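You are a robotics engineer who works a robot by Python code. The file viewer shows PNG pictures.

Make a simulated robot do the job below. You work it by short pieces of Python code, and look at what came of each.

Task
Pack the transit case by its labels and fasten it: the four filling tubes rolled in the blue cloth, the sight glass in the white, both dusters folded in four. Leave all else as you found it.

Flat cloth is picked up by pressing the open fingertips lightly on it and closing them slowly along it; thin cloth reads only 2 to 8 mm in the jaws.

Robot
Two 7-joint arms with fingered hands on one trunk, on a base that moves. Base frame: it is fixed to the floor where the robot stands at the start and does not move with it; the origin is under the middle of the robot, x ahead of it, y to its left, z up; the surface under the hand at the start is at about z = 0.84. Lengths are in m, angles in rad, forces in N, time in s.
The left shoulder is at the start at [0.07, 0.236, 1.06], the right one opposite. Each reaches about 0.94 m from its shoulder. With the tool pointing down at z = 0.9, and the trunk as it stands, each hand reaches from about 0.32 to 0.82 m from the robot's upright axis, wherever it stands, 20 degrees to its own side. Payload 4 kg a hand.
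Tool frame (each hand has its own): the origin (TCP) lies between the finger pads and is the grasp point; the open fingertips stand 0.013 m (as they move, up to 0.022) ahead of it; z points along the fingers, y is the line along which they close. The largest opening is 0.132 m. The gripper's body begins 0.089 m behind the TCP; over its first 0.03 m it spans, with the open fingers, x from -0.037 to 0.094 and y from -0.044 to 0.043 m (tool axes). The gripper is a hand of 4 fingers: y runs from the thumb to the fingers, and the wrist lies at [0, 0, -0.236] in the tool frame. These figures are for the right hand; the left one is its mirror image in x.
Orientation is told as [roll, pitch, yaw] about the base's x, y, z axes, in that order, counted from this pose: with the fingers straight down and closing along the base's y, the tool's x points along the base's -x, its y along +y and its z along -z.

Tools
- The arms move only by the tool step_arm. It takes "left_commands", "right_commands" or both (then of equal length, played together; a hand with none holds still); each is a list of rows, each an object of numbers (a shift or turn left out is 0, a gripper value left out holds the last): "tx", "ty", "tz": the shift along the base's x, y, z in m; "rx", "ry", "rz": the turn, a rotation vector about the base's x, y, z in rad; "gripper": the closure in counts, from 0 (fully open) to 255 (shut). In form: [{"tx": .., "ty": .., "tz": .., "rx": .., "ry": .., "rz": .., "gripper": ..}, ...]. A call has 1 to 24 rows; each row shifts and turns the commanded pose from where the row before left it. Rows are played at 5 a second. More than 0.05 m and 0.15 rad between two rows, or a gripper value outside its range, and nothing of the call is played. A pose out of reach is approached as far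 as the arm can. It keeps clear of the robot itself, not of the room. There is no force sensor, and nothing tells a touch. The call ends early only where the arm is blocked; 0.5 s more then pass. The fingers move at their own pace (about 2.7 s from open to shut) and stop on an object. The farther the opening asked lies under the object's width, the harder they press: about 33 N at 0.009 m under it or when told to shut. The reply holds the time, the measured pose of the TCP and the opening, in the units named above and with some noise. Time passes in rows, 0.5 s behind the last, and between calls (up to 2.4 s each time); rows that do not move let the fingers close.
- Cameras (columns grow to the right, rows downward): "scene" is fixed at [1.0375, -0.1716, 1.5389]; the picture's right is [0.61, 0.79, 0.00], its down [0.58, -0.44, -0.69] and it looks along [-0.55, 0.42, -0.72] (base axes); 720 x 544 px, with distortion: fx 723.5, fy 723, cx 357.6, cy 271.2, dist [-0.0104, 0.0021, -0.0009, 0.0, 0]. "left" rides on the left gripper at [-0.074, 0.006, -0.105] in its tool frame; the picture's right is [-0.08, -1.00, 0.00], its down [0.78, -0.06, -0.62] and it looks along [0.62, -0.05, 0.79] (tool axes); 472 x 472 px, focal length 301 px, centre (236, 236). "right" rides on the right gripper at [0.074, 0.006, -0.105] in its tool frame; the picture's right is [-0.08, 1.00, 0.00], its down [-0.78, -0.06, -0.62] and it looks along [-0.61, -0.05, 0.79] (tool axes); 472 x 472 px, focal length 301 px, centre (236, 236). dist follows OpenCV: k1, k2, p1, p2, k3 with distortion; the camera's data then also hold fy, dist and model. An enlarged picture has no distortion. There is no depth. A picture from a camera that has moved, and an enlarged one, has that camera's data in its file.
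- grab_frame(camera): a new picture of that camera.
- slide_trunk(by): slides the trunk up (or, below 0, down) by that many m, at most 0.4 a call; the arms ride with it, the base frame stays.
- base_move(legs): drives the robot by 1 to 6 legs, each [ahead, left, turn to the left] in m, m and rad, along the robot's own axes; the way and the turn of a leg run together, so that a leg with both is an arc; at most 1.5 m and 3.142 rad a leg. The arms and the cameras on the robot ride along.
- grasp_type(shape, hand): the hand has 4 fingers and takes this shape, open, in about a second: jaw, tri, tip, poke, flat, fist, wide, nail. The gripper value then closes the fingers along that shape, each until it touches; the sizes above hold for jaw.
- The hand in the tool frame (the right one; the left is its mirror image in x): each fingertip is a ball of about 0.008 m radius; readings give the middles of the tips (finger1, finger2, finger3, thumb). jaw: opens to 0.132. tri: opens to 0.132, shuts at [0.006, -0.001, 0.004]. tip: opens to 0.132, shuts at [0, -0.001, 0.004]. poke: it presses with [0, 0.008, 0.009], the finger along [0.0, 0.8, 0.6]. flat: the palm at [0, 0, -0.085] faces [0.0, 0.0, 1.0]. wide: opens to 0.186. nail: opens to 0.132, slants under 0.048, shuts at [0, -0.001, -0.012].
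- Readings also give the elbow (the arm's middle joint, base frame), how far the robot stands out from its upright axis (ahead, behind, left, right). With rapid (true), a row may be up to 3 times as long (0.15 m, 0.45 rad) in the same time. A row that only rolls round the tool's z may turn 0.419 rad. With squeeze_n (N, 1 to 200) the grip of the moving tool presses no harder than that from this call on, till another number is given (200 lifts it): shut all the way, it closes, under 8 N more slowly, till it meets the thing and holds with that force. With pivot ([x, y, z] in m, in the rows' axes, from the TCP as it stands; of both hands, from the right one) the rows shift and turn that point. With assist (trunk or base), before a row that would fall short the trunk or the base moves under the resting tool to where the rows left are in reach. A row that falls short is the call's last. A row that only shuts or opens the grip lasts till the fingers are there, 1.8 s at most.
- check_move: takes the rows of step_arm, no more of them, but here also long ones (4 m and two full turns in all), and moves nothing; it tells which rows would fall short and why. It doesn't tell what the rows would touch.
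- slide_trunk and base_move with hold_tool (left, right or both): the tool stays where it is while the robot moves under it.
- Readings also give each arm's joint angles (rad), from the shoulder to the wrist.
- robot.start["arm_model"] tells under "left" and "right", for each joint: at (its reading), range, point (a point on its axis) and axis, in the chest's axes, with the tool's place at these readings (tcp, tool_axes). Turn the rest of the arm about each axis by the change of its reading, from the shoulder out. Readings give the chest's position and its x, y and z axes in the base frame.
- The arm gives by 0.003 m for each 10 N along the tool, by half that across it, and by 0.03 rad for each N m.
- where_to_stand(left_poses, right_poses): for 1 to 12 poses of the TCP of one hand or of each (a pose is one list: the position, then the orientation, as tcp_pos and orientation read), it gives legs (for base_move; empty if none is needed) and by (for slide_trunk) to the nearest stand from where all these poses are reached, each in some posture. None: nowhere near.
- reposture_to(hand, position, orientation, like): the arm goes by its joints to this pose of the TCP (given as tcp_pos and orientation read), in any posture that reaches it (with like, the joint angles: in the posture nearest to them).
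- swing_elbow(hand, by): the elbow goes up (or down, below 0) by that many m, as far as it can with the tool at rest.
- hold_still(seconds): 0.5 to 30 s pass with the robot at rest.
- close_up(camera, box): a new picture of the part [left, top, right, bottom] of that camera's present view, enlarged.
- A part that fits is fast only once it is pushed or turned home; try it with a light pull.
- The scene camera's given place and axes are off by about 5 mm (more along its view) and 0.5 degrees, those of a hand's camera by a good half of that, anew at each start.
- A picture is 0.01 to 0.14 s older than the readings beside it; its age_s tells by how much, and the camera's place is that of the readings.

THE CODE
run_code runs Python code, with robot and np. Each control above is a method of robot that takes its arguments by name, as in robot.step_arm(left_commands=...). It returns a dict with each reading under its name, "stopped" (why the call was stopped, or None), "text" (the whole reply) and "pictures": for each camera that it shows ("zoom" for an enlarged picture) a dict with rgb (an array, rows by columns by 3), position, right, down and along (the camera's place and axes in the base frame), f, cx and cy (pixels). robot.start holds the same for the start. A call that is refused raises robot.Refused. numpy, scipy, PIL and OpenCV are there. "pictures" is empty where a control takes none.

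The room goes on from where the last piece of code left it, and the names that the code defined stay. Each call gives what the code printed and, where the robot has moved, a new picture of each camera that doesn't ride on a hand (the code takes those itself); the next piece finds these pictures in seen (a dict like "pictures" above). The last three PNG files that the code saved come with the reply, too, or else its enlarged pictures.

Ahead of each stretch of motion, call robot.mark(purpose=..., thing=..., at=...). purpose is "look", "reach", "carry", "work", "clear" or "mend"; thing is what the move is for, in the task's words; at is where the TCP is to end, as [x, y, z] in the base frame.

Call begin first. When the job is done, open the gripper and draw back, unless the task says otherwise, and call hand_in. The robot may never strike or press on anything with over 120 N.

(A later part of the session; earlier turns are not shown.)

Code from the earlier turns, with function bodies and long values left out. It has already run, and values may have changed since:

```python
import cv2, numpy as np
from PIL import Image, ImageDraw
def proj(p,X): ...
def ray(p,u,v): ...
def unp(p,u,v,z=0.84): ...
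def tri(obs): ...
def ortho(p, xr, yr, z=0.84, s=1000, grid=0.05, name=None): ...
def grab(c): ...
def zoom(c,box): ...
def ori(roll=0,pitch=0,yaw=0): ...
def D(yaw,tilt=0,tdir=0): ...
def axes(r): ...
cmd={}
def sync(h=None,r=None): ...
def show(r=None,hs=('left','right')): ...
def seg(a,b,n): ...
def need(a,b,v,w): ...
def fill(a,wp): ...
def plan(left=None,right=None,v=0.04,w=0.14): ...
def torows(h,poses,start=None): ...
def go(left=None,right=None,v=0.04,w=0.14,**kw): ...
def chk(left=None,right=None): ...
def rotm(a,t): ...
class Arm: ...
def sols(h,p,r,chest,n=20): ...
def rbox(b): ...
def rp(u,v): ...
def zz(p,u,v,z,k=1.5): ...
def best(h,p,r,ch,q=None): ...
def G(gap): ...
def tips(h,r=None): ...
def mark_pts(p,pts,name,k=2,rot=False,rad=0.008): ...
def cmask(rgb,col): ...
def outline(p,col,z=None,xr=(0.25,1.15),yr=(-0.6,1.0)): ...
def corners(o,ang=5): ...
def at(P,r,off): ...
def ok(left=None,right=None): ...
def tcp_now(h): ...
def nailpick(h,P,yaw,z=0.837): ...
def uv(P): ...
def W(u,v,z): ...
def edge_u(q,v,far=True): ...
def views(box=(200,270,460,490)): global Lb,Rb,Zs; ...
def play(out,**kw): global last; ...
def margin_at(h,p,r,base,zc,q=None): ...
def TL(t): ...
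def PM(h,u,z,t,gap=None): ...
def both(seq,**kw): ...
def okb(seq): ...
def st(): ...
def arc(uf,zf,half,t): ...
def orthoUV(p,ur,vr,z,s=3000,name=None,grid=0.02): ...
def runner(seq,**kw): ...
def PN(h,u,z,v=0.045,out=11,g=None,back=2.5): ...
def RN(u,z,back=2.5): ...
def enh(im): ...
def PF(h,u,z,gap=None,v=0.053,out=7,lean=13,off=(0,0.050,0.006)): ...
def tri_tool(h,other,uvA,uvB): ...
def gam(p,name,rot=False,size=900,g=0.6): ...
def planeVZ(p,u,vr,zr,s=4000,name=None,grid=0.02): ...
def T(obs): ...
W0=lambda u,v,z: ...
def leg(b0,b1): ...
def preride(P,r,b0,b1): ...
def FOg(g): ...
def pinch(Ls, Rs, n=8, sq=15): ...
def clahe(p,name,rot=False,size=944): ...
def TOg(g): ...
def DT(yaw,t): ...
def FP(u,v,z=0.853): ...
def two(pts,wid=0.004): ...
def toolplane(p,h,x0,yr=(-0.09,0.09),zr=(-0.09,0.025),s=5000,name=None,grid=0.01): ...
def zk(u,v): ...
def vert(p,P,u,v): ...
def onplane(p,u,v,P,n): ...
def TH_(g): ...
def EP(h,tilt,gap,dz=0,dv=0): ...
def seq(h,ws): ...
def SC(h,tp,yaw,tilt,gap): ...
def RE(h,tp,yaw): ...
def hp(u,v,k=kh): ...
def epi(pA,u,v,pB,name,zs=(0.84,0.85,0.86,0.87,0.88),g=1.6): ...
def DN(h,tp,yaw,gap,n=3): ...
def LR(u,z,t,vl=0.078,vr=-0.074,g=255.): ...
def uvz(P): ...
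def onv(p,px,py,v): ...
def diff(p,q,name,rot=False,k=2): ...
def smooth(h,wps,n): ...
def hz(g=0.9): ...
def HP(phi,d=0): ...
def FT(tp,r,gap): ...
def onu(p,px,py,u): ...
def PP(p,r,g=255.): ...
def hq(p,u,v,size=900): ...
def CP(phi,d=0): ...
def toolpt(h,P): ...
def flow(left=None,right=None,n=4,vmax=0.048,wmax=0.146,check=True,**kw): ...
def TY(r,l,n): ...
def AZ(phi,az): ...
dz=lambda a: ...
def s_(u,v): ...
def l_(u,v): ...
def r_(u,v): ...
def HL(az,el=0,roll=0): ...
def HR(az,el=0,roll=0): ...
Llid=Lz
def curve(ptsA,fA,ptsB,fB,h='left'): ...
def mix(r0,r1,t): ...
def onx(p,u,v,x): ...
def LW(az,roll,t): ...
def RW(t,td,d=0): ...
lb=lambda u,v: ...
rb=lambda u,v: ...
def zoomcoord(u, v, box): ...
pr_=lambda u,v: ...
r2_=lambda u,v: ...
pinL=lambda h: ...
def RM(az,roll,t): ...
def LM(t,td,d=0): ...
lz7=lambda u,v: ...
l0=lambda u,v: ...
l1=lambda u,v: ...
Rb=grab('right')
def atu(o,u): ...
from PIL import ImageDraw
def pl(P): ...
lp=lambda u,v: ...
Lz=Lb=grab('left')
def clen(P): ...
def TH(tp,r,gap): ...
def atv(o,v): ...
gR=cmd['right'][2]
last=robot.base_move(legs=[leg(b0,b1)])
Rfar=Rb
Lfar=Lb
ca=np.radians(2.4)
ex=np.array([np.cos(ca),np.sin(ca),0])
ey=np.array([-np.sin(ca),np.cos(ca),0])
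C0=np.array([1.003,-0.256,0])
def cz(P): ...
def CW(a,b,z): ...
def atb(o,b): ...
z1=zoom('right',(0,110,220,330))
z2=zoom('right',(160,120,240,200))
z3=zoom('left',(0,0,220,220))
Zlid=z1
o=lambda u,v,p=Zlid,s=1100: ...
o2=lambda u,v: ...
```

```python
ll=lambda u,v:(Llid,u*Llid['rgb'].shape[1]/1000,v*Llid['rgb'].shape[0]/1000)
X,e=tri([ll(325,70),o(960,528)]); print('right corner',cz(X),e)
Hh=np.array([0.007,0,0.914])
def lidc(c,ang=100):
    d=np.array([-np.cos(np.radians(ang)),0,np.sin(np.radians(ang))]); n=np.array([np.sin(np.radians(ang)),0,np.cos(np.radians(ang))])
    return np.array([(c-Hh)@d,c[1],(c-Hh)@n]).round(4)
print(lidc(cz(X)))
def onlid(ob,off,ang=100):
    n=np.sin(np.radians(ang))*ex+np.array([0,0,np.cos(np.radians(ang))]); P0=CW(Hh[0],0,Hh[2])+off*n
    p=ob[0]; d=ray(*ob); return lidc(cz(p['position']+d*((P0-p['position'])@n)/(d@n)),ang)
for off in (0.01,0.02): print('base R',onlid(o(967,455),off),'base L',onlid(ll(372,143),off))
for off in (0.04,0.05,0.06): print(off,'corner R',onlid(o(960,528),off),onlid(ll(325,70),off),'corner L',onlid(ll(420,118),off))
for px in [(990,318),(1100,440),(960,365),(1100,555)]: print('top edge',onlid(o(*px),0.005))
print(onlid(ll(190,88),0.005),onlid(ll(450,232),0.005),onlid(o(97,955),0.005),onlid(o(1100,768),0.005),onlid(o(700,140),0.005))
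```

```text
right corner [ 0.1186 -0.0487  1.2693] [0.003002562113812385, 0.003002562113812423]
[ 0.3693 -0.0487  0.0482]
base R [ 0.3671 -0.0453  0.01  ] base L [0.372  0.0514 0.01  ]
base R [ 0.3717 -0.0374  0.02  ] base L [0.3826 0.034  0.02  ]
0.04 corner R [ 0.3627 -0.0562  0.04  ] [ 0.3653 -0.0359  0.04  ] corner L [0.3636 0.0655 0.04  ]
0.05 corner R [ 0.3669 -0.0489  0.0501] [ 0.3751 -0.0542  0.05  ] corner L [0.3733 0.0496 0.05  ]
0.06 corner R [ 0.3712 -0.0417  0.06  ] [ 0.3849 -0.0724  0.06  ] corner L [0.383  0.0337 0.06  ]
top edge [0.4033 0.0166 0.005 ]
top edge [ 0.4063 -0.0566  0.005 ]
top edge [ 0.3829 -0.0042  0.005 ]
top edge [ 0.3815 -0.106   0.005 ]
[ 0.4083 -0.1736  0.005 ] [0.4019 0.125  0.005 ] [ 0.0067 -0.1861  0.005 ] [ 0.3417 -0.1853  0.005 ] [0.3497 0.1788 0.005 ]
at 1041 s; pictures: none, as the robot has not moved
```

```python
for h in ('left','right'): print(h,[j['range'] for j in robot.start['arm_model'][h]['joints']] if 'joints' in robot.start['arm_model'][h] else robot.start['arm_model'][h])
def LID(ang,r,b,n):
    a=np.radians(ang); return CW(Hh[0]-r*np.cos(a)+n*np.sin(a),b,Hh[2]+r*np.sin(a)+n*np.cos(a))
def evalpath(h,ws,base,zc,q):
    out=[]
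    for p,r in ws:
        q,m=margin_at(h,p,r,base,zc,q); out.append(m)
    return np.array(out),q
res=[]
for bx in (0.13,0.16,0.19):
  for zc in (1.25,1.33,1.42):
    for h,b,az in [('left',0.11,0),('left',-0.11,0),('right',-0.11,0),('right',0.11,0)]:
        ws=[(LID(a,0.385,b,0.007),CP(t,az)) for a,t in [(100,48),(80,48),(60,48),(40,48),(20,48),(0,48)]]
        m,q=evalpath(h,ws,(bx,-0.435,0.042),zc,np.array(last[h+'_joint angles']))
        print(bx,zc,h,b,m.round(2))
```

```text
left {'at': [-0.14905, 2.55726, 0.53564, 1.85843, -1.40569, 0.98454, -2.4], 'range': [[-1.15192, 2.96706], [-0.40143, 2.56563], [-2.56563, 2.56563], [0.03491, 2.51327], [-1.46608, 1.46608], [-2.00713, 2.00713], [-3.00197, 3.00197]], 'point': [[0.0672, 0.1612, 0.0006], [0.0672, 0.2345, 0.0007], [0.0799, 0.2919, 0.0867], [0.1375, 0.4124, 0.2923], [0.379, 0.267, 0.2939], [0.4233, 0.3153, 0.2507], [0.4236, 0.3154, 0.1957]], 'axis': [[0.0, -1.0, -0.001], [0.9893, 0.0001, -0.1458], [-0.1217, -0.5508, -0.8257], [0.4357, 0.7179, -0.543], [-0.3697, -0.4073, -0.8351], [-0.7379, 0.6749, -0.0025], [-0.0044, -0.0011, 1.0]], 'slides': [False, False, False, False, False, False, False], 'tcp': [0.4244, 0.3156, 0.0144], 'tool_axes': [[-1.0, -0.0008, -0.0044], [-0.0008, 1.0, 0.0011], [0.0044, 0.0011, -1.0]]}
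right {'at': [2.60072, 0.21817, -1.82212, 1.70396, -1.46049, 0.98978, 1.40883], 'range': [[-1.15192, 2.96706], [-0.40143, 2.56563], [-2.56563, 2.56563], [0.03491, 2.51327], [-1.46608, 1.46608], [-2.00713, 2.00713], [-3.00197, 3.00197]], 'point': [[0.0672, -0.1633, 0.0003], [0.0672, -0.2366, 0.0002], [0.1194, -0.2592, 0.0876], [0.2512, -0.2823, 0.293], [0.3386, -0.0145, 0.3029], [0.4035, -0.025, 0.2601], [0.4037, -0.025, 0.2051]], 'axis': [[0.0, -1.0, -0.001], [0.8586, 0.0005, -0.5127], [0.5005, -0.2172, 0.838], [-0.804, 0.2422, 0.543], [0.5387, -0.0898, 0.8377], [0.1616, 0.9869, 0.0018], [0.0036, 0.0013, -1.0]], 'slides': [False, False, False, False, False, False, False], 'tcp': [0.4043, -0.0247, 0.0237], 'tool_axes': [[-1.0, 0.0003, -0.0036], [0.0003, 1.0, 0.0013], [0.0036, 0.0013, -1.0]]}
0.13 1.25 left 0.11 [-0.06  0.34  0.23  0.18  0.05  0.11]
0.13 1.25 left -0.11 [-0.09  0.31  0.24  0.24  0.22  0.13]
0.13 1.25 right -0.11 [-0.12  0.04  0.23  0.24  0.22  0.11]
0.13 1.25 right 0.11 [-0.25 -0.21 -0.07 -0.03 -0.04  0.06]
0.13 1.33 left 0.11 [-0.04  0.42  0.29  0.25  0.12  0.26]
0.13 1.33 left -0.11 [-0.07  0.35  0.26  0.24  0.19  0.07]
0.13 1.33 right -0.11 [-0.07  0.25  0.23  0.24  0.17  0.05]
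0.13 1.33 right 0.11 [-0.24 -0.2  -0.07 -0.03 -0.04  0.06]
0.13 1.42 left 0.11 [-0.02  0.53  0.39  0.32  0.24  0.5 ]
0.13 1.42 left -0.11 [-0.06  0.43  0.27  0.23  0.13  0.52]
0.13 1.42 right -0.11 [-0.06 -0.03  0.22  0.21  0.1   0.45]
0.13 1.42 right 0.11 [-0.27 -0.18 -0.02  0.05  0.11  0.05]
0.16 1.25 left 0.11 [-0.03  0.31  0.2   0.15 -0.01  0.03]
0.16 1.25 left -0.11 [-0.06  0.28  0.23  0.23  0.19  0.1 ]
0.16 1.25 right -0.11 [-0.09 -0.01 -0.09 -0.19 -0.26 -0.29]
0.16 1.25 right 0.11 [-0.22 -0.22 -0.07 -0.03 -0.05  0.04]
0.16 1.33 left 0.11 [0.   0.32 0.25 0.18 0.02 0.2 ]
0.16 1.33 left -0.11 [-0.04  0.32  0.25  0.24  0.17  0.02]
0.16 1.33 right -0.11 [-0.04  0.19  0.23  0.23  0.15  0.  ]
0.16 1.33 right 0.11 [-0.22 -0.15 -0.04  0.    0.08  0.11]
0.16 1.42 left 0.11 [0.25 0.42 0.33 0.22 0.17 0.45]
0.16 1.42 left -0.11 [-0.03  0.39  0.26  0.21  0.09  0.38]
0.16 1.42 right -0.11 [-0.03  0.33  0.23  0.2   0.07  0.35]
0.16 1.42 right 0.11 [-0.27 -0.08 -0.02  0.05  0.1   0.05]
0.19 1.25 left 0.11 [ 0.09  0.26  0.17  0.11 -0.04 -0.01]
0.19 1.25 left -0.11 [-0.03  0.26  0.23  0.22  0.1   0.04]
0.19 1.25 right -0.11 [-0.06  0.25  0.23  0.23  0.18 -0.  ]
0.19 1.25 right 0.11 [-0.23 -0.23 -0.07 -0.03 -0.06 -0.07]
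0.19 1.33 left 0.11 [ 0.47  0.29  0.22  0.07 -0.02  0.14]
0.19 1.33 left -0.11 [-0.01  0.3   0.24  0.23  0.15  0.  ]
0.19 1.33 right -0.11 [-0.01  0.15  0.24  0.23  0.07 -0.01]
0.19 1.33 right 0.11 [-0.24 -0.1  -0.03  0.    0.08  0.1 ]
0.19 1.42 left 0.11 [0.59 0.38 0.3  0.12 0.09 0.4 ]
0.19 1.42 left -0.11 [0.13 0.31 0.25 0.2  0.05 0.  ]
0.19 1.42 right -0.11 [-0.    0.29  0.24  0.19  0.03  0.  ]
0.19 1.42 right 0.11 [-0.23 -0.07 -0.01  0.06  0.11  0.05]
at 1041 s; pictures: none, as the robot has not moved
```

```python
yb=-0.350
robot.mark(purpose='carry',thing='yellow duster',at=[0.943,yb,0.975])
last=robot.base_move(legs=[[0.097,0,0]]); sync(); cmd['left'][2]=255.; cmd['right'][2]=gR
print(last['robot x, y, heading'],last['stopped'])
L=[PP((0.83,yb+0.002,1.055),CP(30)),PP((0.91,yb,1.015),CP(31)),PP((0.94,yb,0.985),CP(33))]
flow(L,None,n=3); show()
views((0,380,220,544)); z1=zoom('right',(130,150,330,350)); gam(z1,'z.png',rot=True,size=900,g=0.8)
```

```text
[0.1731, -0.4334, 0.043] None
t 1045.2 stopped None
  left [ 0.938  -0.3502  0.9887] [-32.9   0.1  92.6] gap 0.0 err [ 0.0002 -0.0001  0.0003] q [1.672, 0.124, -2.059, 1.119, -0.885, -0.208, -0.524]
  right [ 0.7223 -0.6373  1.081 ] [-59.8  -0.2 100.6] gap 0.1076 err [-0.0003 -0.0002 -0.0002] q [1.517, 1.314, -1.965, 2.464, -0.145, -0.993, -1.41]
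at 1045 s; pictures: scene, r.png, l.png, z.png
```

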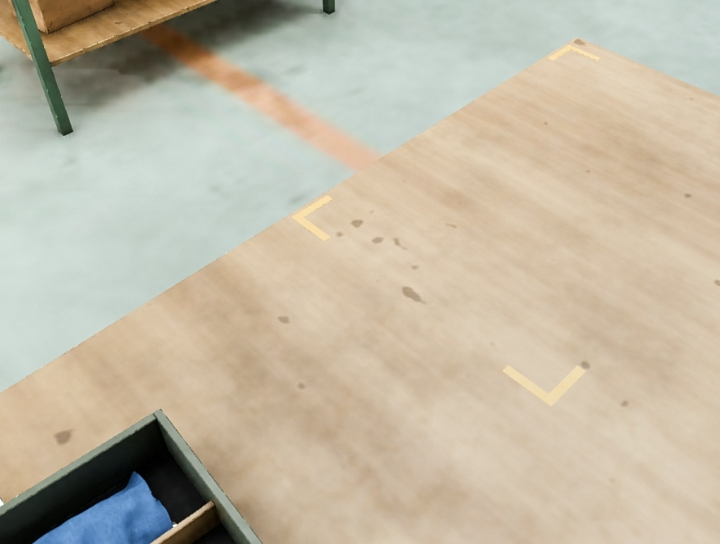

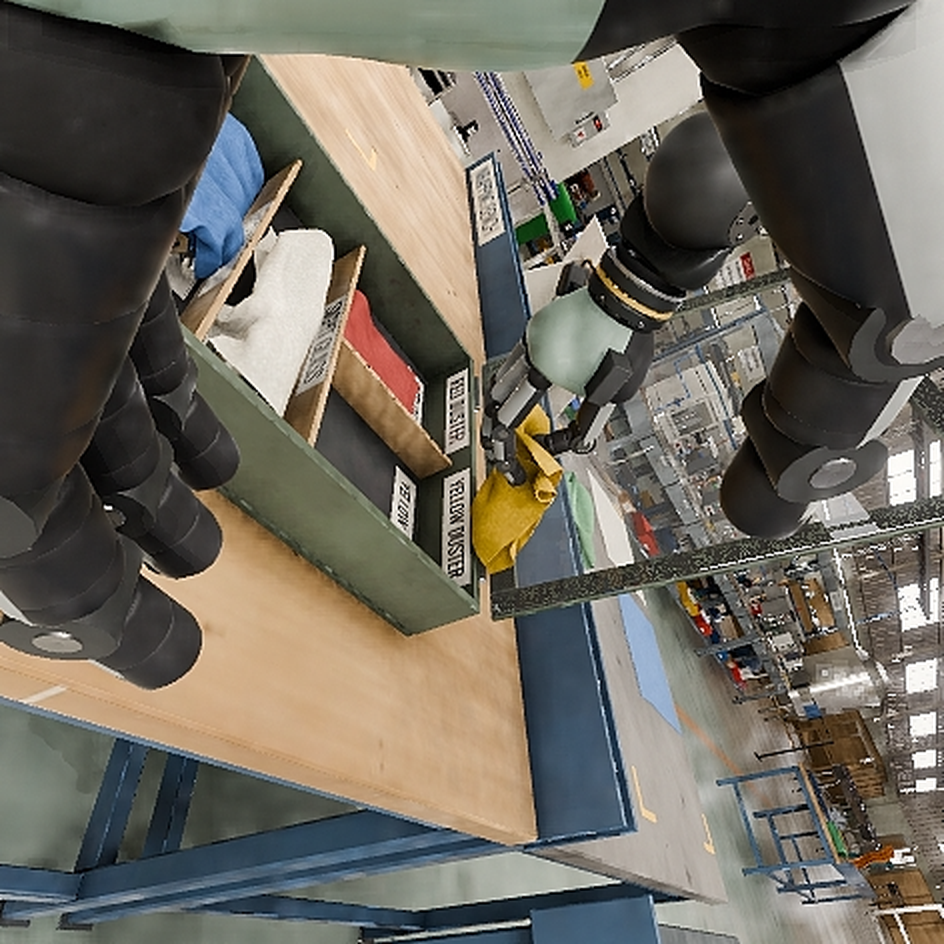

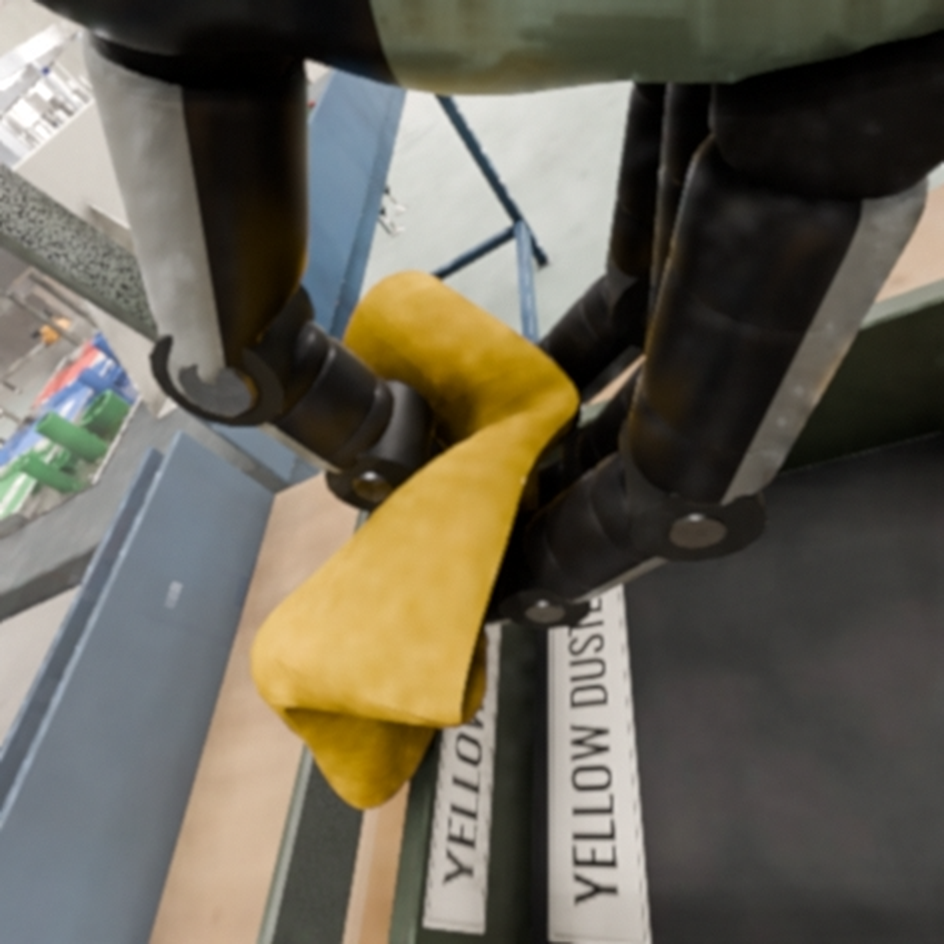

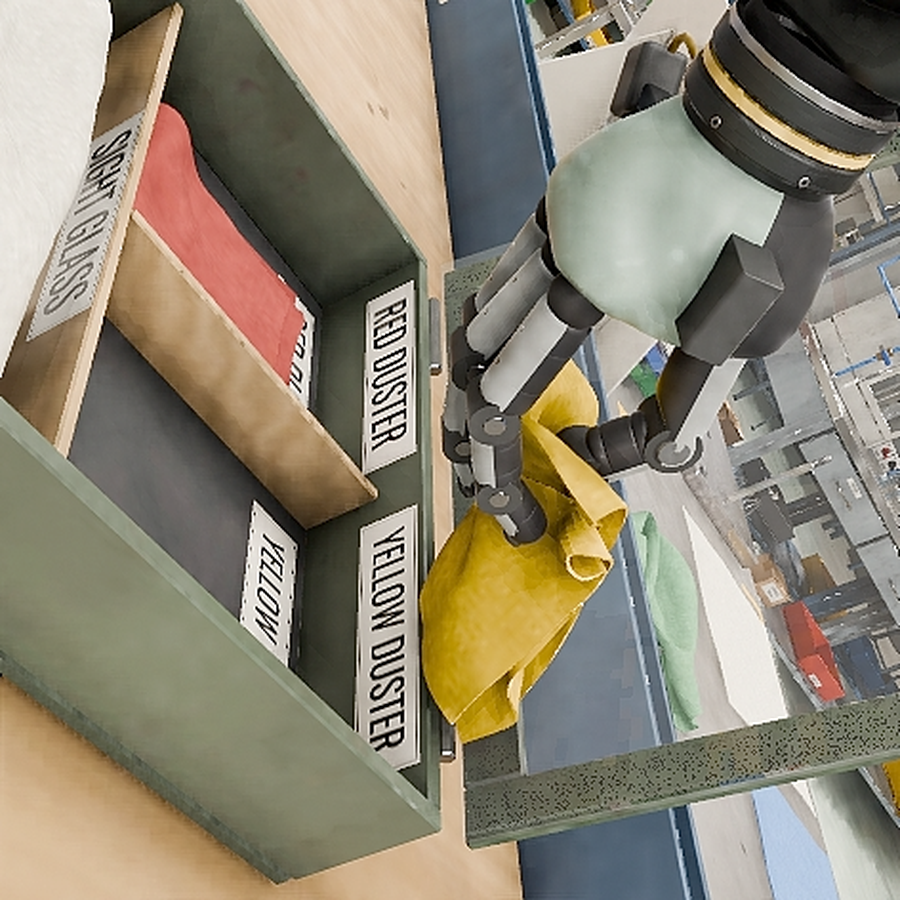

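```python
Lz=Lb;Rz=Rb
def relcam(p,Lp):
    # express picture p in the frame of left camera picture Lp, then in the present left camera's frame
    A=np.stack([Lp['right'],Lp['down'],Lp['along']],1); B=np.stack([Lb['right'],Lb['down'],Lb['along']],1); M=B@A.T
    q=dict(p); q['position']=Lb['position']+M@(p['position']-Lp['position'])
    for k in('right','down','along'): q[k]=M@p[k]
    return q
Rf2=relcam(Rfar,Lfar)
rf=lambda u,v:(Rf2,)+rp(u,v)
oz=lambda u,v:(z1,)+hq(z1,u,v,900)
for a,b in [((449,346),(458,742)),((474,330),(517,730)),((441,333),(455,725)),((423,300),(421,600))]:
    X,e=tri([rf(*a),oz(*b)]); print(a,X.round(4),cz(X),np.round(e,4), (944-2*proj(Lb,X)).round(0))
# spine corner: ray from the left camera, shown in the right pictures
im=Image.open('z.png').convert('RGB'); d=ImageDraw.Draw(im); H_=z1['rgb'].shape[0]
dr=ray(*l_(367,807))
for t in np.arange(0.10,0.22,0.01):
    P=Lb['position']+t*dr; q=(H_-proj(z1,P))*900/H_; d.ellipse([q[0]-3,q[1]-3,q[0]+3,q[1]+3],outline='red'); d.text((q[0]+5,q[1]),'%.2f'%t,fill='red'); print(round(t,2),cz(P))
im.save('z.png')
```

```text
(449, 346) [ 1.0175 -0.396   0.9211] [ 0.0086 -0.1404  0.9211] [0.0018 0.0018] [410. 536.]
(474, 330) [ 1.0117 -0.4043  0.9464] [ 0.0025 -0.1485  0.9464] [0.0014 0.0014] [385. 481.]
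(441, 333) [ 1.0079 -0.3951  0.9228] [-0.0009 -0.1391  0.9228] [0.0002 0.0002] [426. 531.]
(423, 300) [ 1.0188 -0.307   0.8974] [ 0.0137 -0.0517  0.8974] [0.0022 0.0022] [403. 800.]
0.1 [-0.0637 -0.0303  0.9993]
0.11 [-0.0571 -0.0317  0.992 ]
0.12 [-0.0504 -0.0331  0.9847]
0.13 [-0.0437 -0.0345  0.9774]
0.14 [-0.0371 -0.0359  0.97  ]
0.15 [-0.0304 -0.0373  0.9627]
0.16 [-0.0237 -0.0388  0.9554]
0.17 [-0.0171 -0.0402  0.9481]
0.18 [-0.0104 -0.0416  0.9408]
0.19 [-0.0037 -0.043   0.9334]
0.2 [ 0.0029 -0.0444  0.9261]
0.21 [ 0.0096 -0.0458  0.9188]
at 1045 s; pictures: z.png
```

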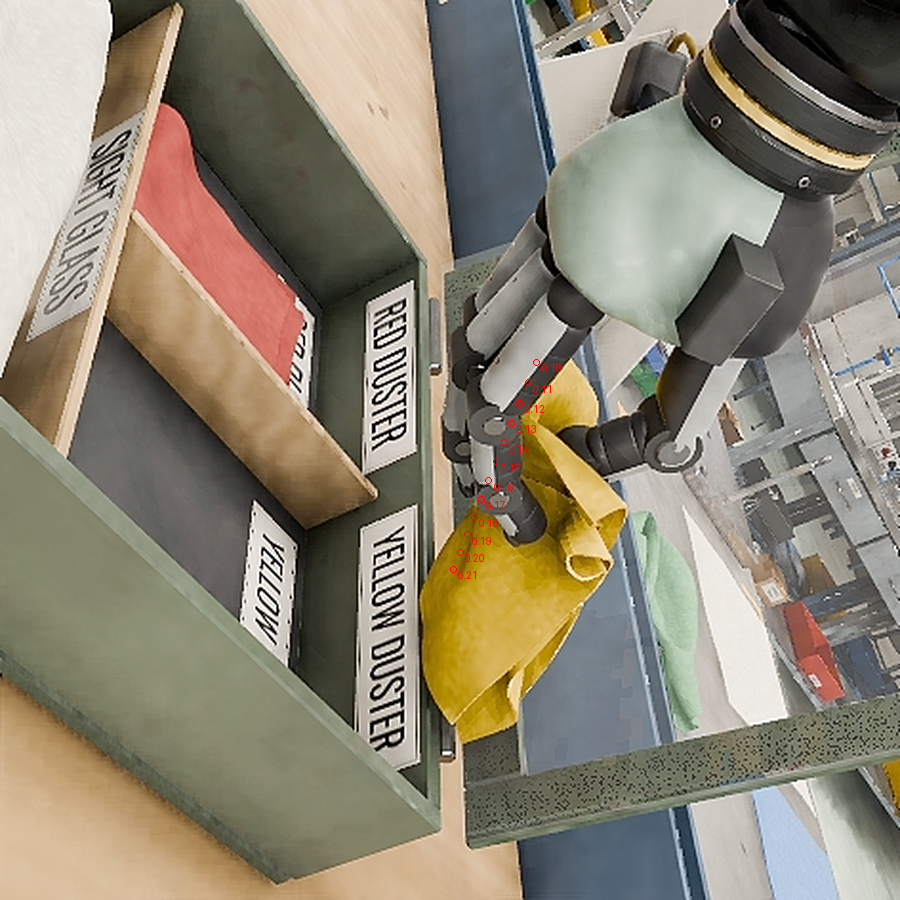

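```python
ws=[(PP((0.915,yb,0.984),CP(32)),2),(PP((0.905,yb,0.968),CP(33)),2),(PP((0.904,yb,0.940),CP(36)),3),(PP((0.896,yb-0.001,0.92),CP(41)),2),(PP((0.884,yb-0.001,0.904),CP(45)),2)]
print(ok([w for w,n in ws]))
robot.mark(purpose='carry',thing='yellow duster',at=list(map(float,ws[-1][0][0])))
play({'left':seq('left',ws)}); show(hs=('left',))
views((0,380,220,544)); z1=zoom('right',(170,150,350,330)); gam(z1,'z.png',rot=True,size=900,g=0.8)
```

```text
True
t 1047.8 stopped None
  left [ 0.881  -0.3518  0.9075] [-45.2   0.   92.6] gap 0.0 err [-0.0002 -0.0007  0.0007] q [1.545, 0.199, -2.168, 1.424, -0.675, -0.686, -0.415]
at 1048 s; pictures: scene, r.png, l.png, z.png
```

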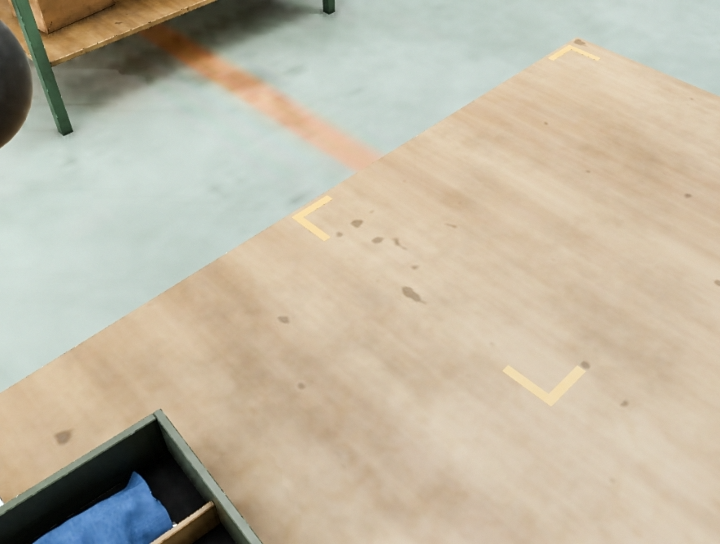

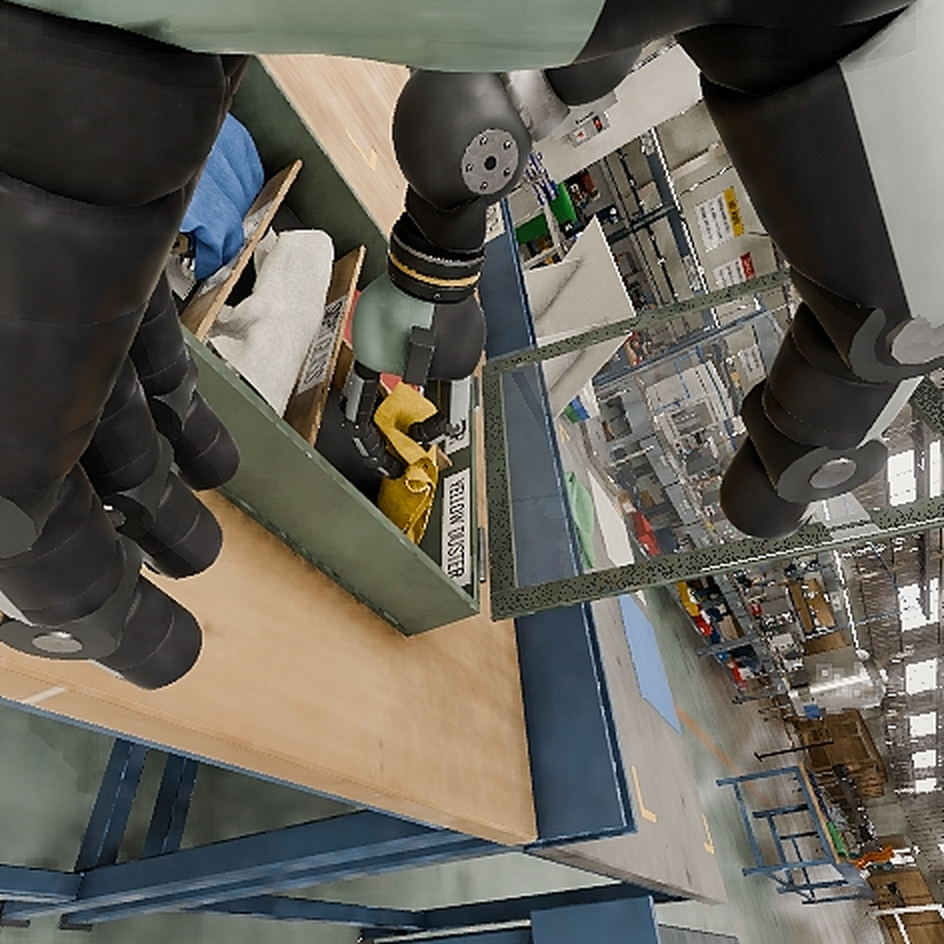

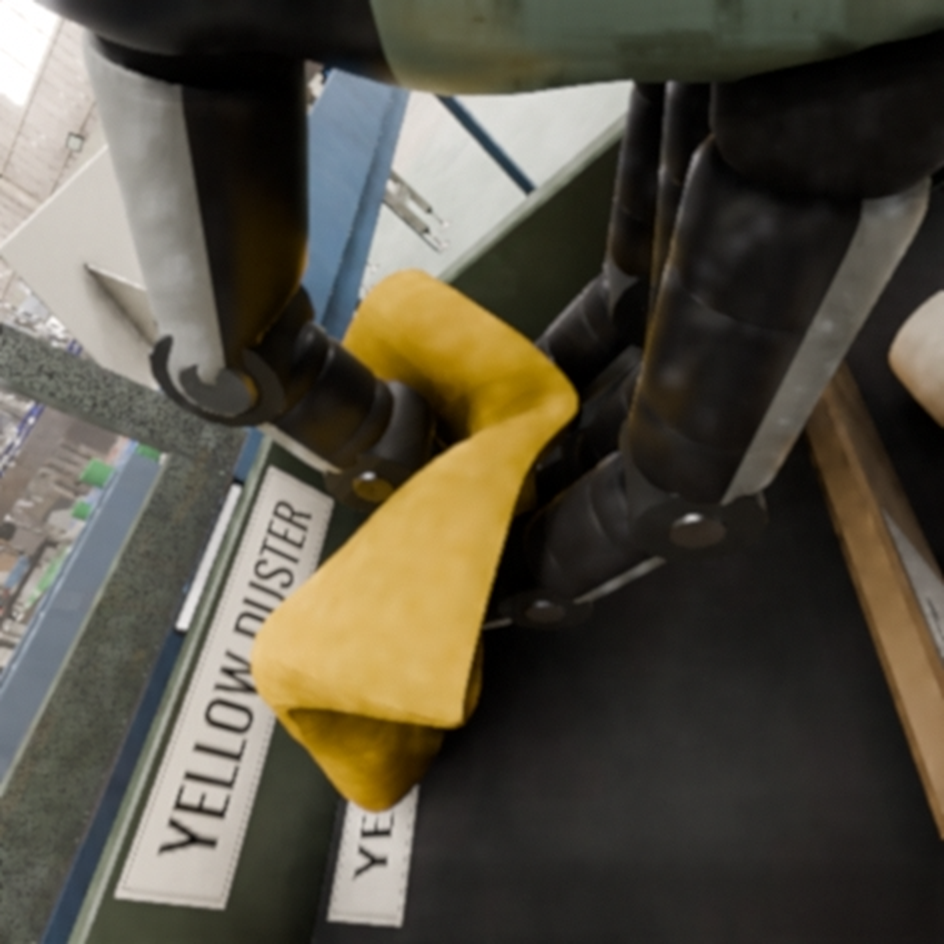

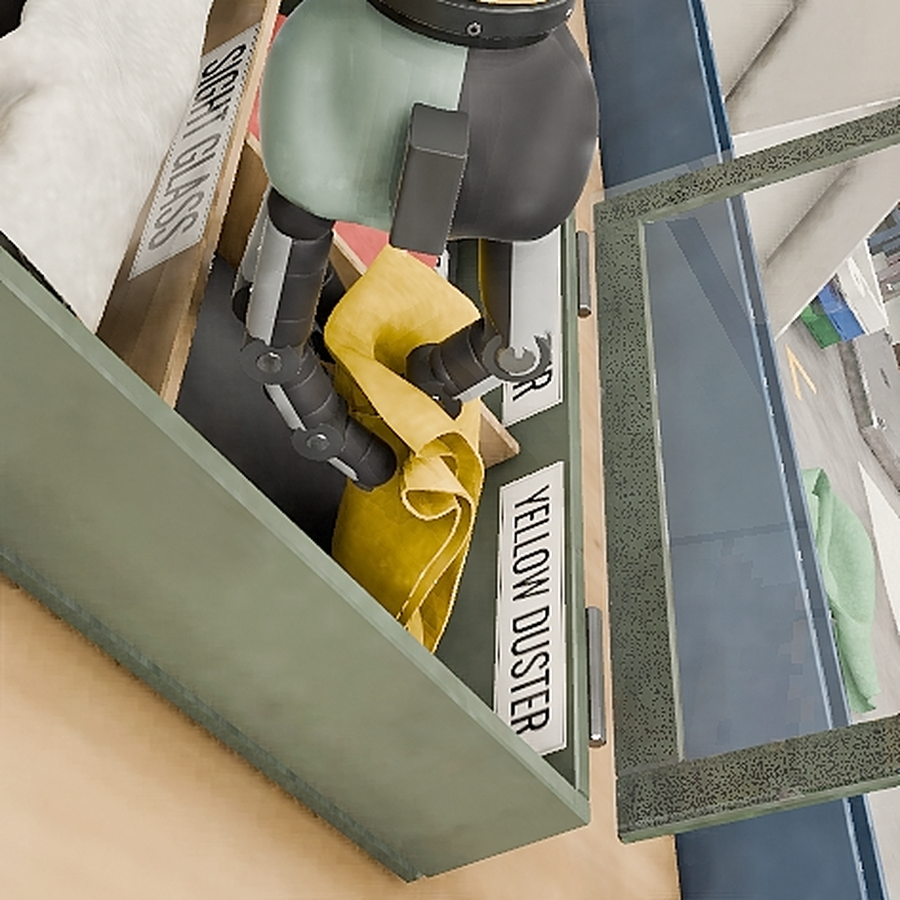

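```python
a=PP((0.888,yb-0.001,0.896),CP(45)); f0=a[0]+axes(a[1])@np.array([0,0.008,0.005]); print(f0)
ws=[(a,2),(FT(f0,CP(45),0.02),3),(FT(f0+[-0.002,0,0],CP(45),0.04),2),(FT(f0+[-0.025,0,0.008],CP(45),0.045),3),(FT(f0+[-0.052,0,0.018],CP(45),0.045),3),(FT(f0+[-0.06,0.005,0.05],CP(45),0.045),2)]
print(ok([w for w,n in ws]))
robot.mark(purpose='clear',thing='yellow duster',at=list(map(float,ws[-1][0][0])))
play({'left':seq('left',ws)}); show(hs=('left',))
views((0,380,220,544)); z1=zoom('right',(170,150,350,330)); gam(z1,'z.png',rot=True,size=900,g=0.8)
```

```text
[ 0.8831 -0.3512  0.8896]
True
t 1051.8 stopped None
  left [ 0.8406 -0.3449  0.9632] [-45.2   0.1  92.4] gap 0.0432 err [-0.0005  0.0005 -0.0015] q [1.656, 0.283, -2.11, 1.672, -0.859, -0.74, -0.265]
at 1052 s; pictures: scene, r.png, l.png, z.png
```

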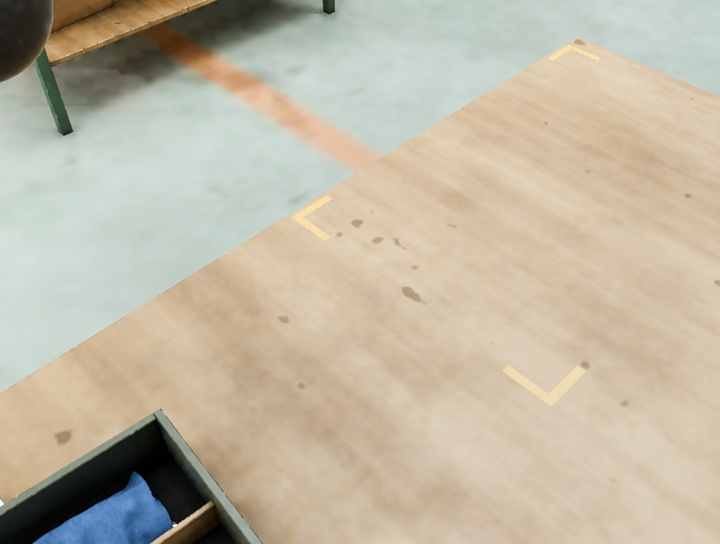

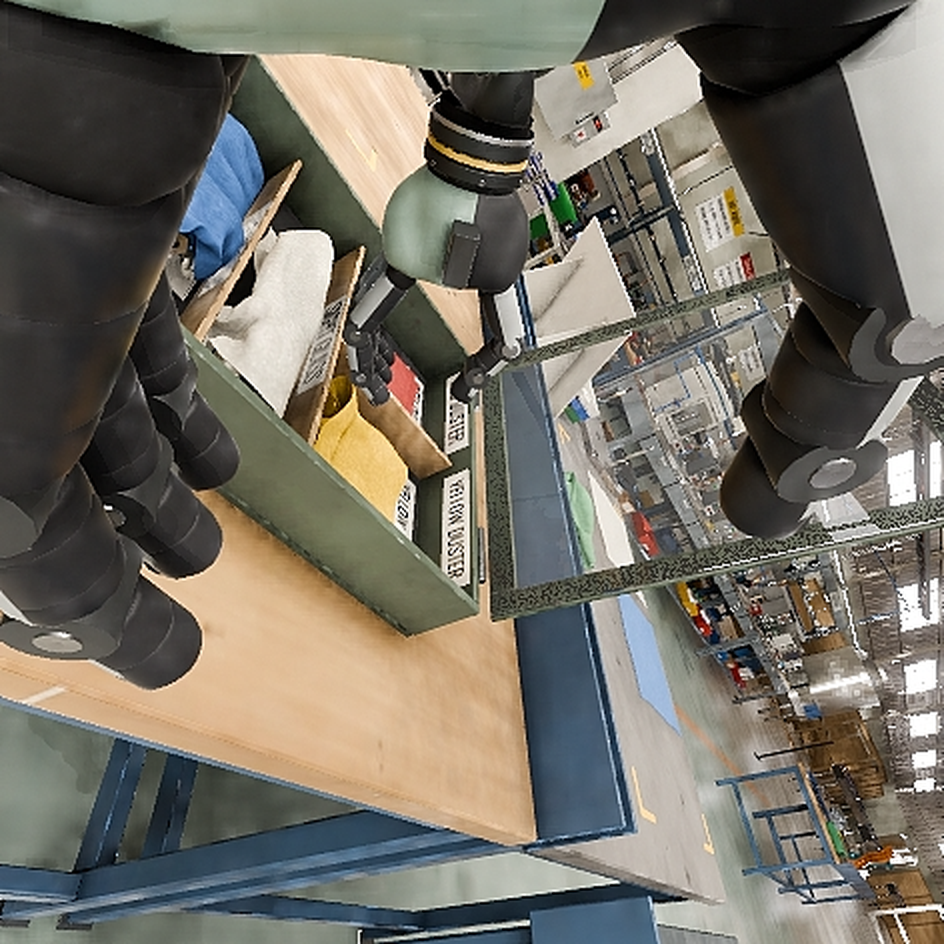

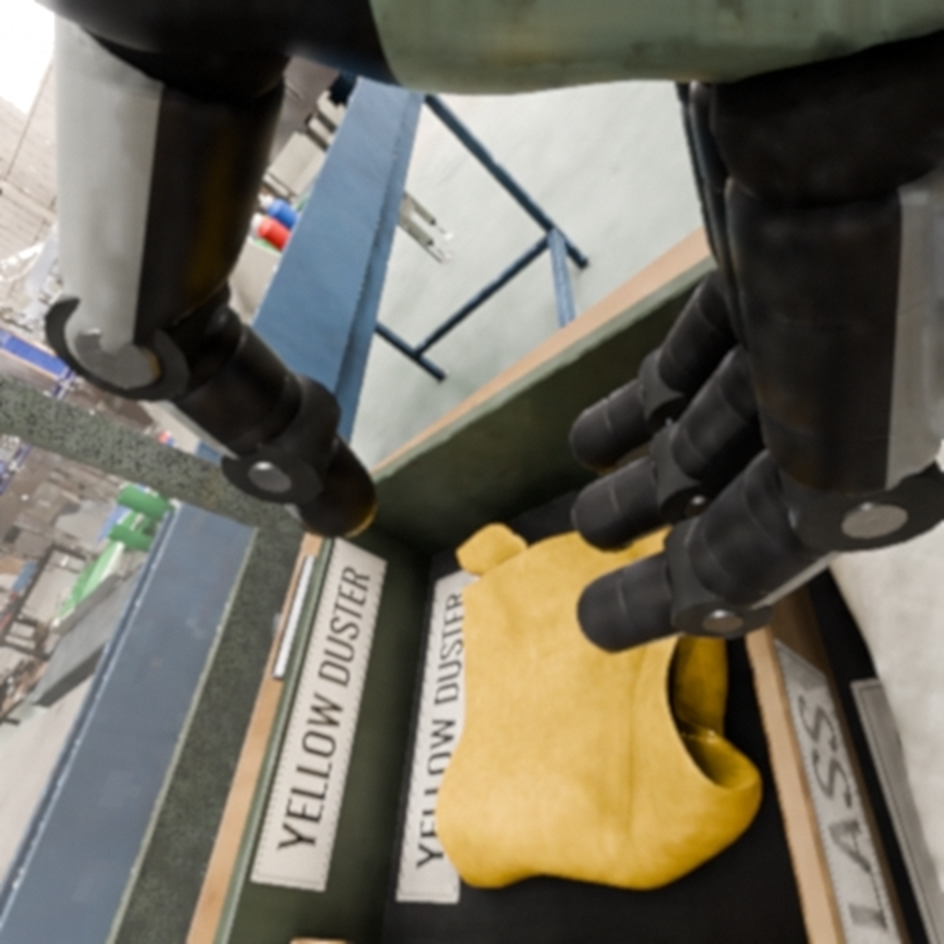

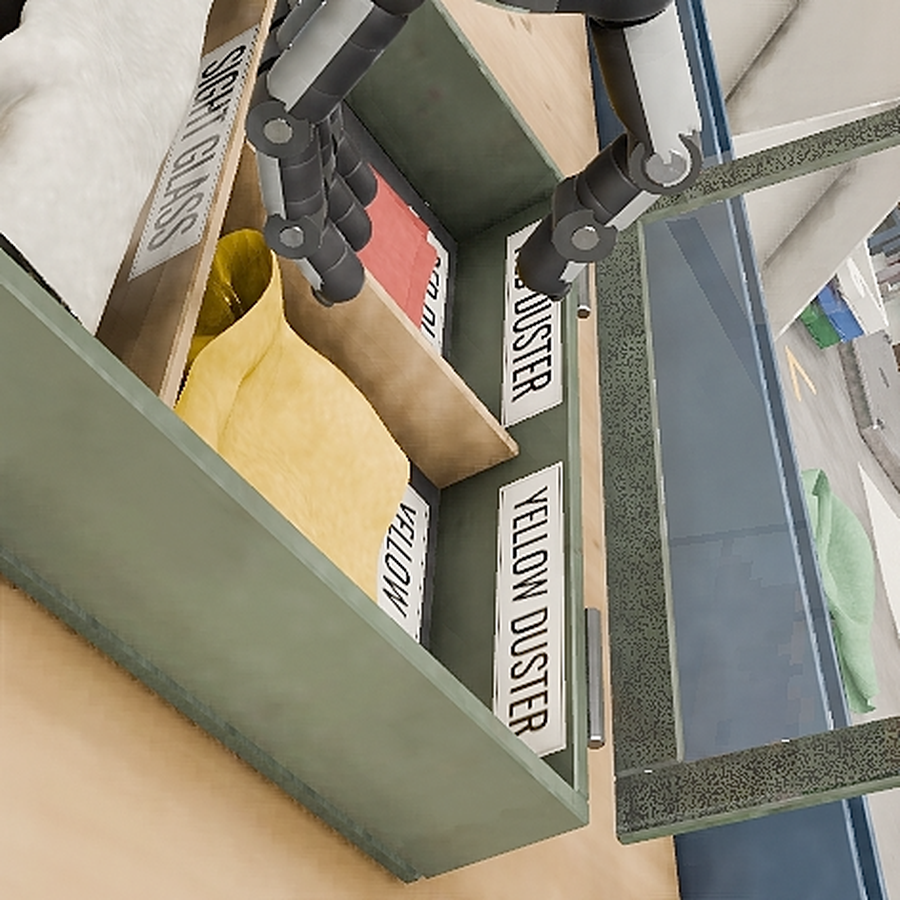

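```python
Lz=Lb;Rz=Rb; oz=lambda u,v,p=z1:(p,)+hq(p,u,v,900)
ortho(Lb,(0.78,1.02),(-0.45,-0.24),z=0.855,s=4000,grid=0.02,name='a.png')
def crv(A,fA,B,fB):
    B=np.array(B,float); Bs=np.concatenate([np.linspace(B[i],B[i+1],20) for i in range(len(B)-1)])
    for a in A:
        c=[tri([fA(*a),fB(*b)]) for b in Bs]; i=int(np.argmin([x[1][0] for x in c])); print(a,Bs[i].round(0),c[i][0].round(4),round(c[i][1][0],4))
crv([(672,660),(669,700),(680,740),(705,775),(735,787),(757,775)],l_,[(178,405),(192,365),(215,340),(245,318),(268,290),(273,255),(255,231),(225,235)],oz)
z2=zoom('left',(70,10,250,190)); gam(z2,'z2.png',rot=True,size=900,g=0.8)
```

```text
(672, 660) [252. 309.] [ 0.8403 -0.3339  0.8865] 0.0
(669, 700) [256. 305.] [ 0.844  -0.3248  0.8831] 0.0
(680, 740) [236. 325.] [ 0.8502 -0.3187  0.868 ] 0.0
(705, 775) [261. 239.] [ 0.833  -0.3047  0.8896] 0.0001
(735, 787) [241. 233.] [ 0.8287 -0.3031  0.8843] 0.0
(757, 775) [225. 235.] [ 0.825  -0.3062  0.8809] 0.0004
at 1052 s; pictures: a.png, z2.png
```

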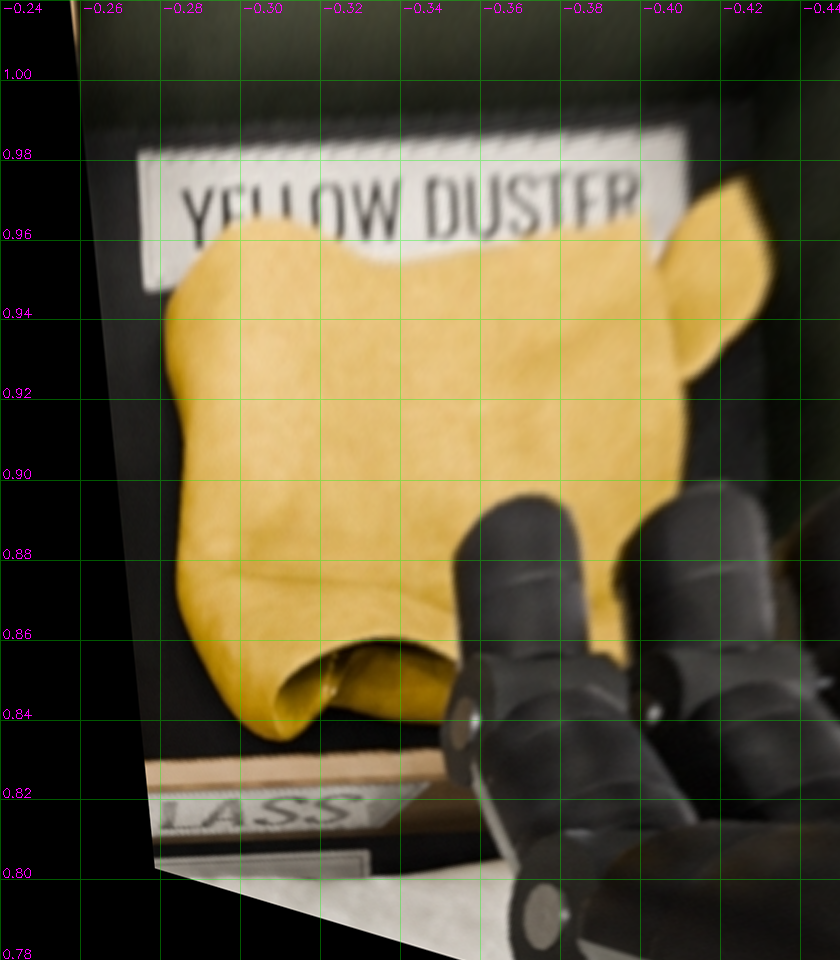

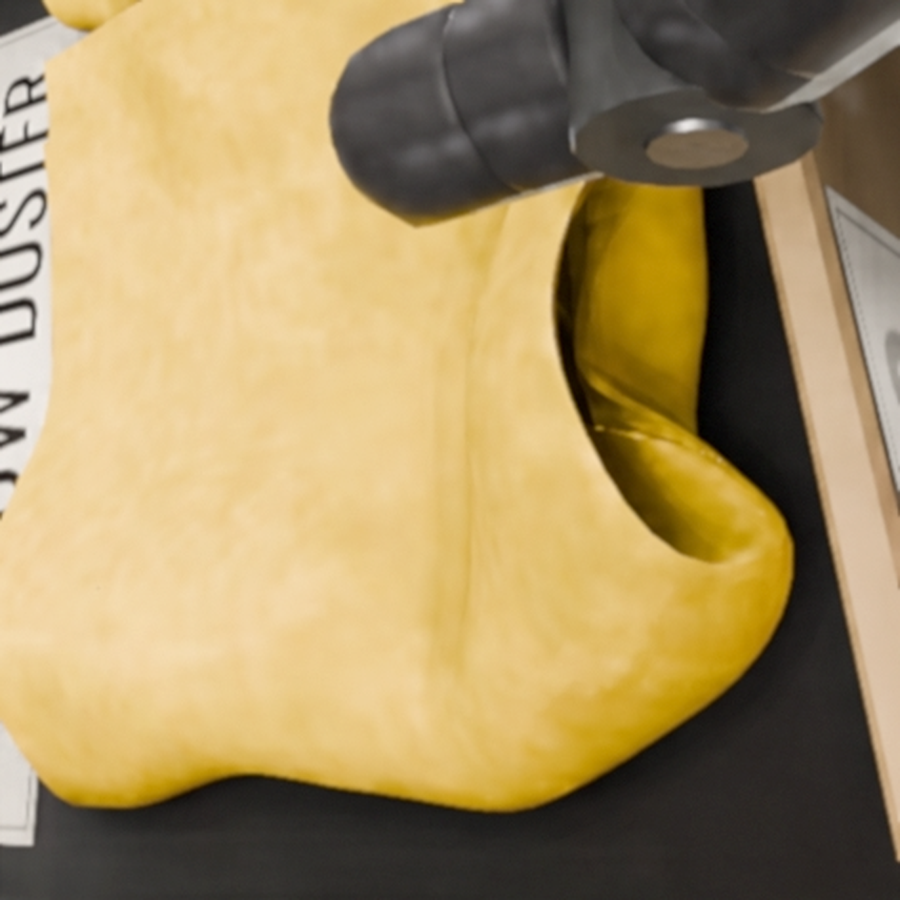

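```python
Ax=axes(ori(*last['left_orientation'])); tcp=np.array(last['left_tcp_pos'])
def ontool(o,x):
    c=Ax.T@(o[0]['position']-tcp); d=Ax.T@ray(*o); return (c+d*(x-c[0])/d[0]).round(4)
print(last['left_fingertips'])
for nm,px,x in [('DIP',(721,621),-0.032),('DIP edge',(772,612),-0.031),('PIP',(873,520),-0.033),('PIP edge',(942,500),-0.032),('tip',(608,615),-0.023),('thumb DIP',(264,476),-0.009),('thumb PIP',(105,352),-0.011)]: print(nm,ontool(l_(*px),x))
for p in [(748,650),(790,820),(815,935)]: print('divider far top edge',unp(*l_(*p),0.884).round(4))
for t in (0,-5,-10):
    w=FT((0.858,-0.326,0.864),CP(t),0.03); print(t,ok([FT((0.86,-0.33,0.92),CP(t+10),0.03),w]))
```

```text
[[-0.0231, 0.0303, 0.0051], [-0.0002, 0.0305, 0.0054], [0.0227, 0.0298, 0.0051], [0.0007, -0.0322, 0.0043]]
DIP [-0.032   0.0414 -0.0151]
DIP edge [-0.031   0.0487 -0.0174]
PIP [-0.033   0.0485 -0.0463]
PIP edge [-0.032   0.0547 -0.0496]
tip [-0.023   0.0277  0.0046]
thumb DIP [-0.009  -0.0392 -0.0149]
thumb PIP [-0.011  -0.0538 -0.0459]
divider far top edge [ 0.8206 -0.3339  0.884 ]
divider far top edge [ 0.8178 -0.2965  0.884 ]
divider far top edge [ 0.817  -0.2771  0.884 ]
0 True
-5 left hand would fall short: row 2 (row 2: the arm is stretched; short by 0.009 m and 0.017 rad; the last pose is in reach with the trunk moved by -0.0
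-10 left hand would fall short: row 2 (row 2: the arm is stretched; short by 0.03 m and 0.087 rad; the last pose is in reach with the trunk moved by -0.15
at 1052 s; pictures: scene
```

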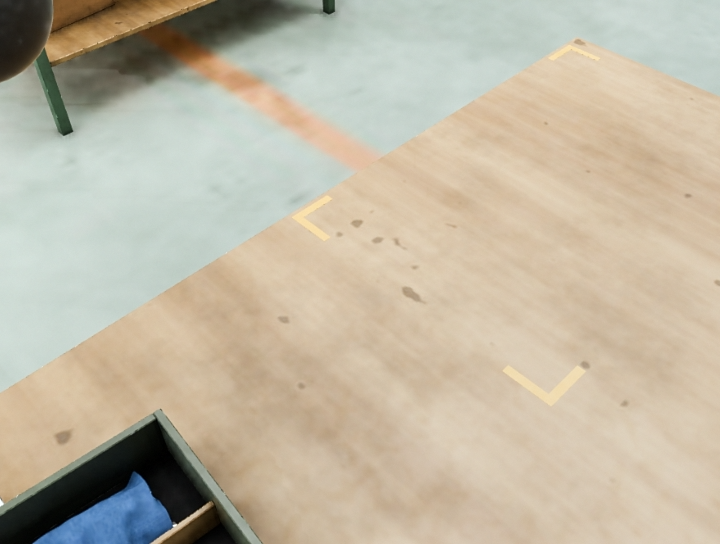

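```python
yp=-0.323; gp=0.042
dn=[FT((0.852,-0.335,0.935),CP(25),gp),FT((0.868,yp,0.908),CP(9),gp),FT((0.862,yp,0.882),CP(6),gp),FT((0.851,yp,0.864),CP(6),gp)]
print(ok(dn))
robot.mark(purpose='work',thing='yellow duster',at=list(map(float,dn[-1][0])))
play({'left':seq('left',[(dn[0],3),(dn[1],3),(dn[2],2),(dn[3],3)])}); show(hs=('left',)); print(tips('left').round(4))
views((0,380,220,544)); z1=zoom('right',(200,170,350,320)); gam(z1,'z.png',rot=True,size=900,g=0.8)
```

```text
True
t 1055.1 stopped None
  left [ 0.8792 -0.3214  0.8723] [-6.1 -0.1 92.6] gap 0.0414 err [-0.0001  0.0004  0.0003] q [1.445, -0.119, -2.244, 0.475, -1.023, 0.428, -0.77]
[[ 0.8505 -0.3002  0.8638]
 [ 0.851  -0.3228  0.8643]
 [ 0.8531 -0.3454  0.8639]
 [ 0.9105 -0.3205  0.8718]]
at 1055 s; pictures: scene, r.png, l.png, z.png
```

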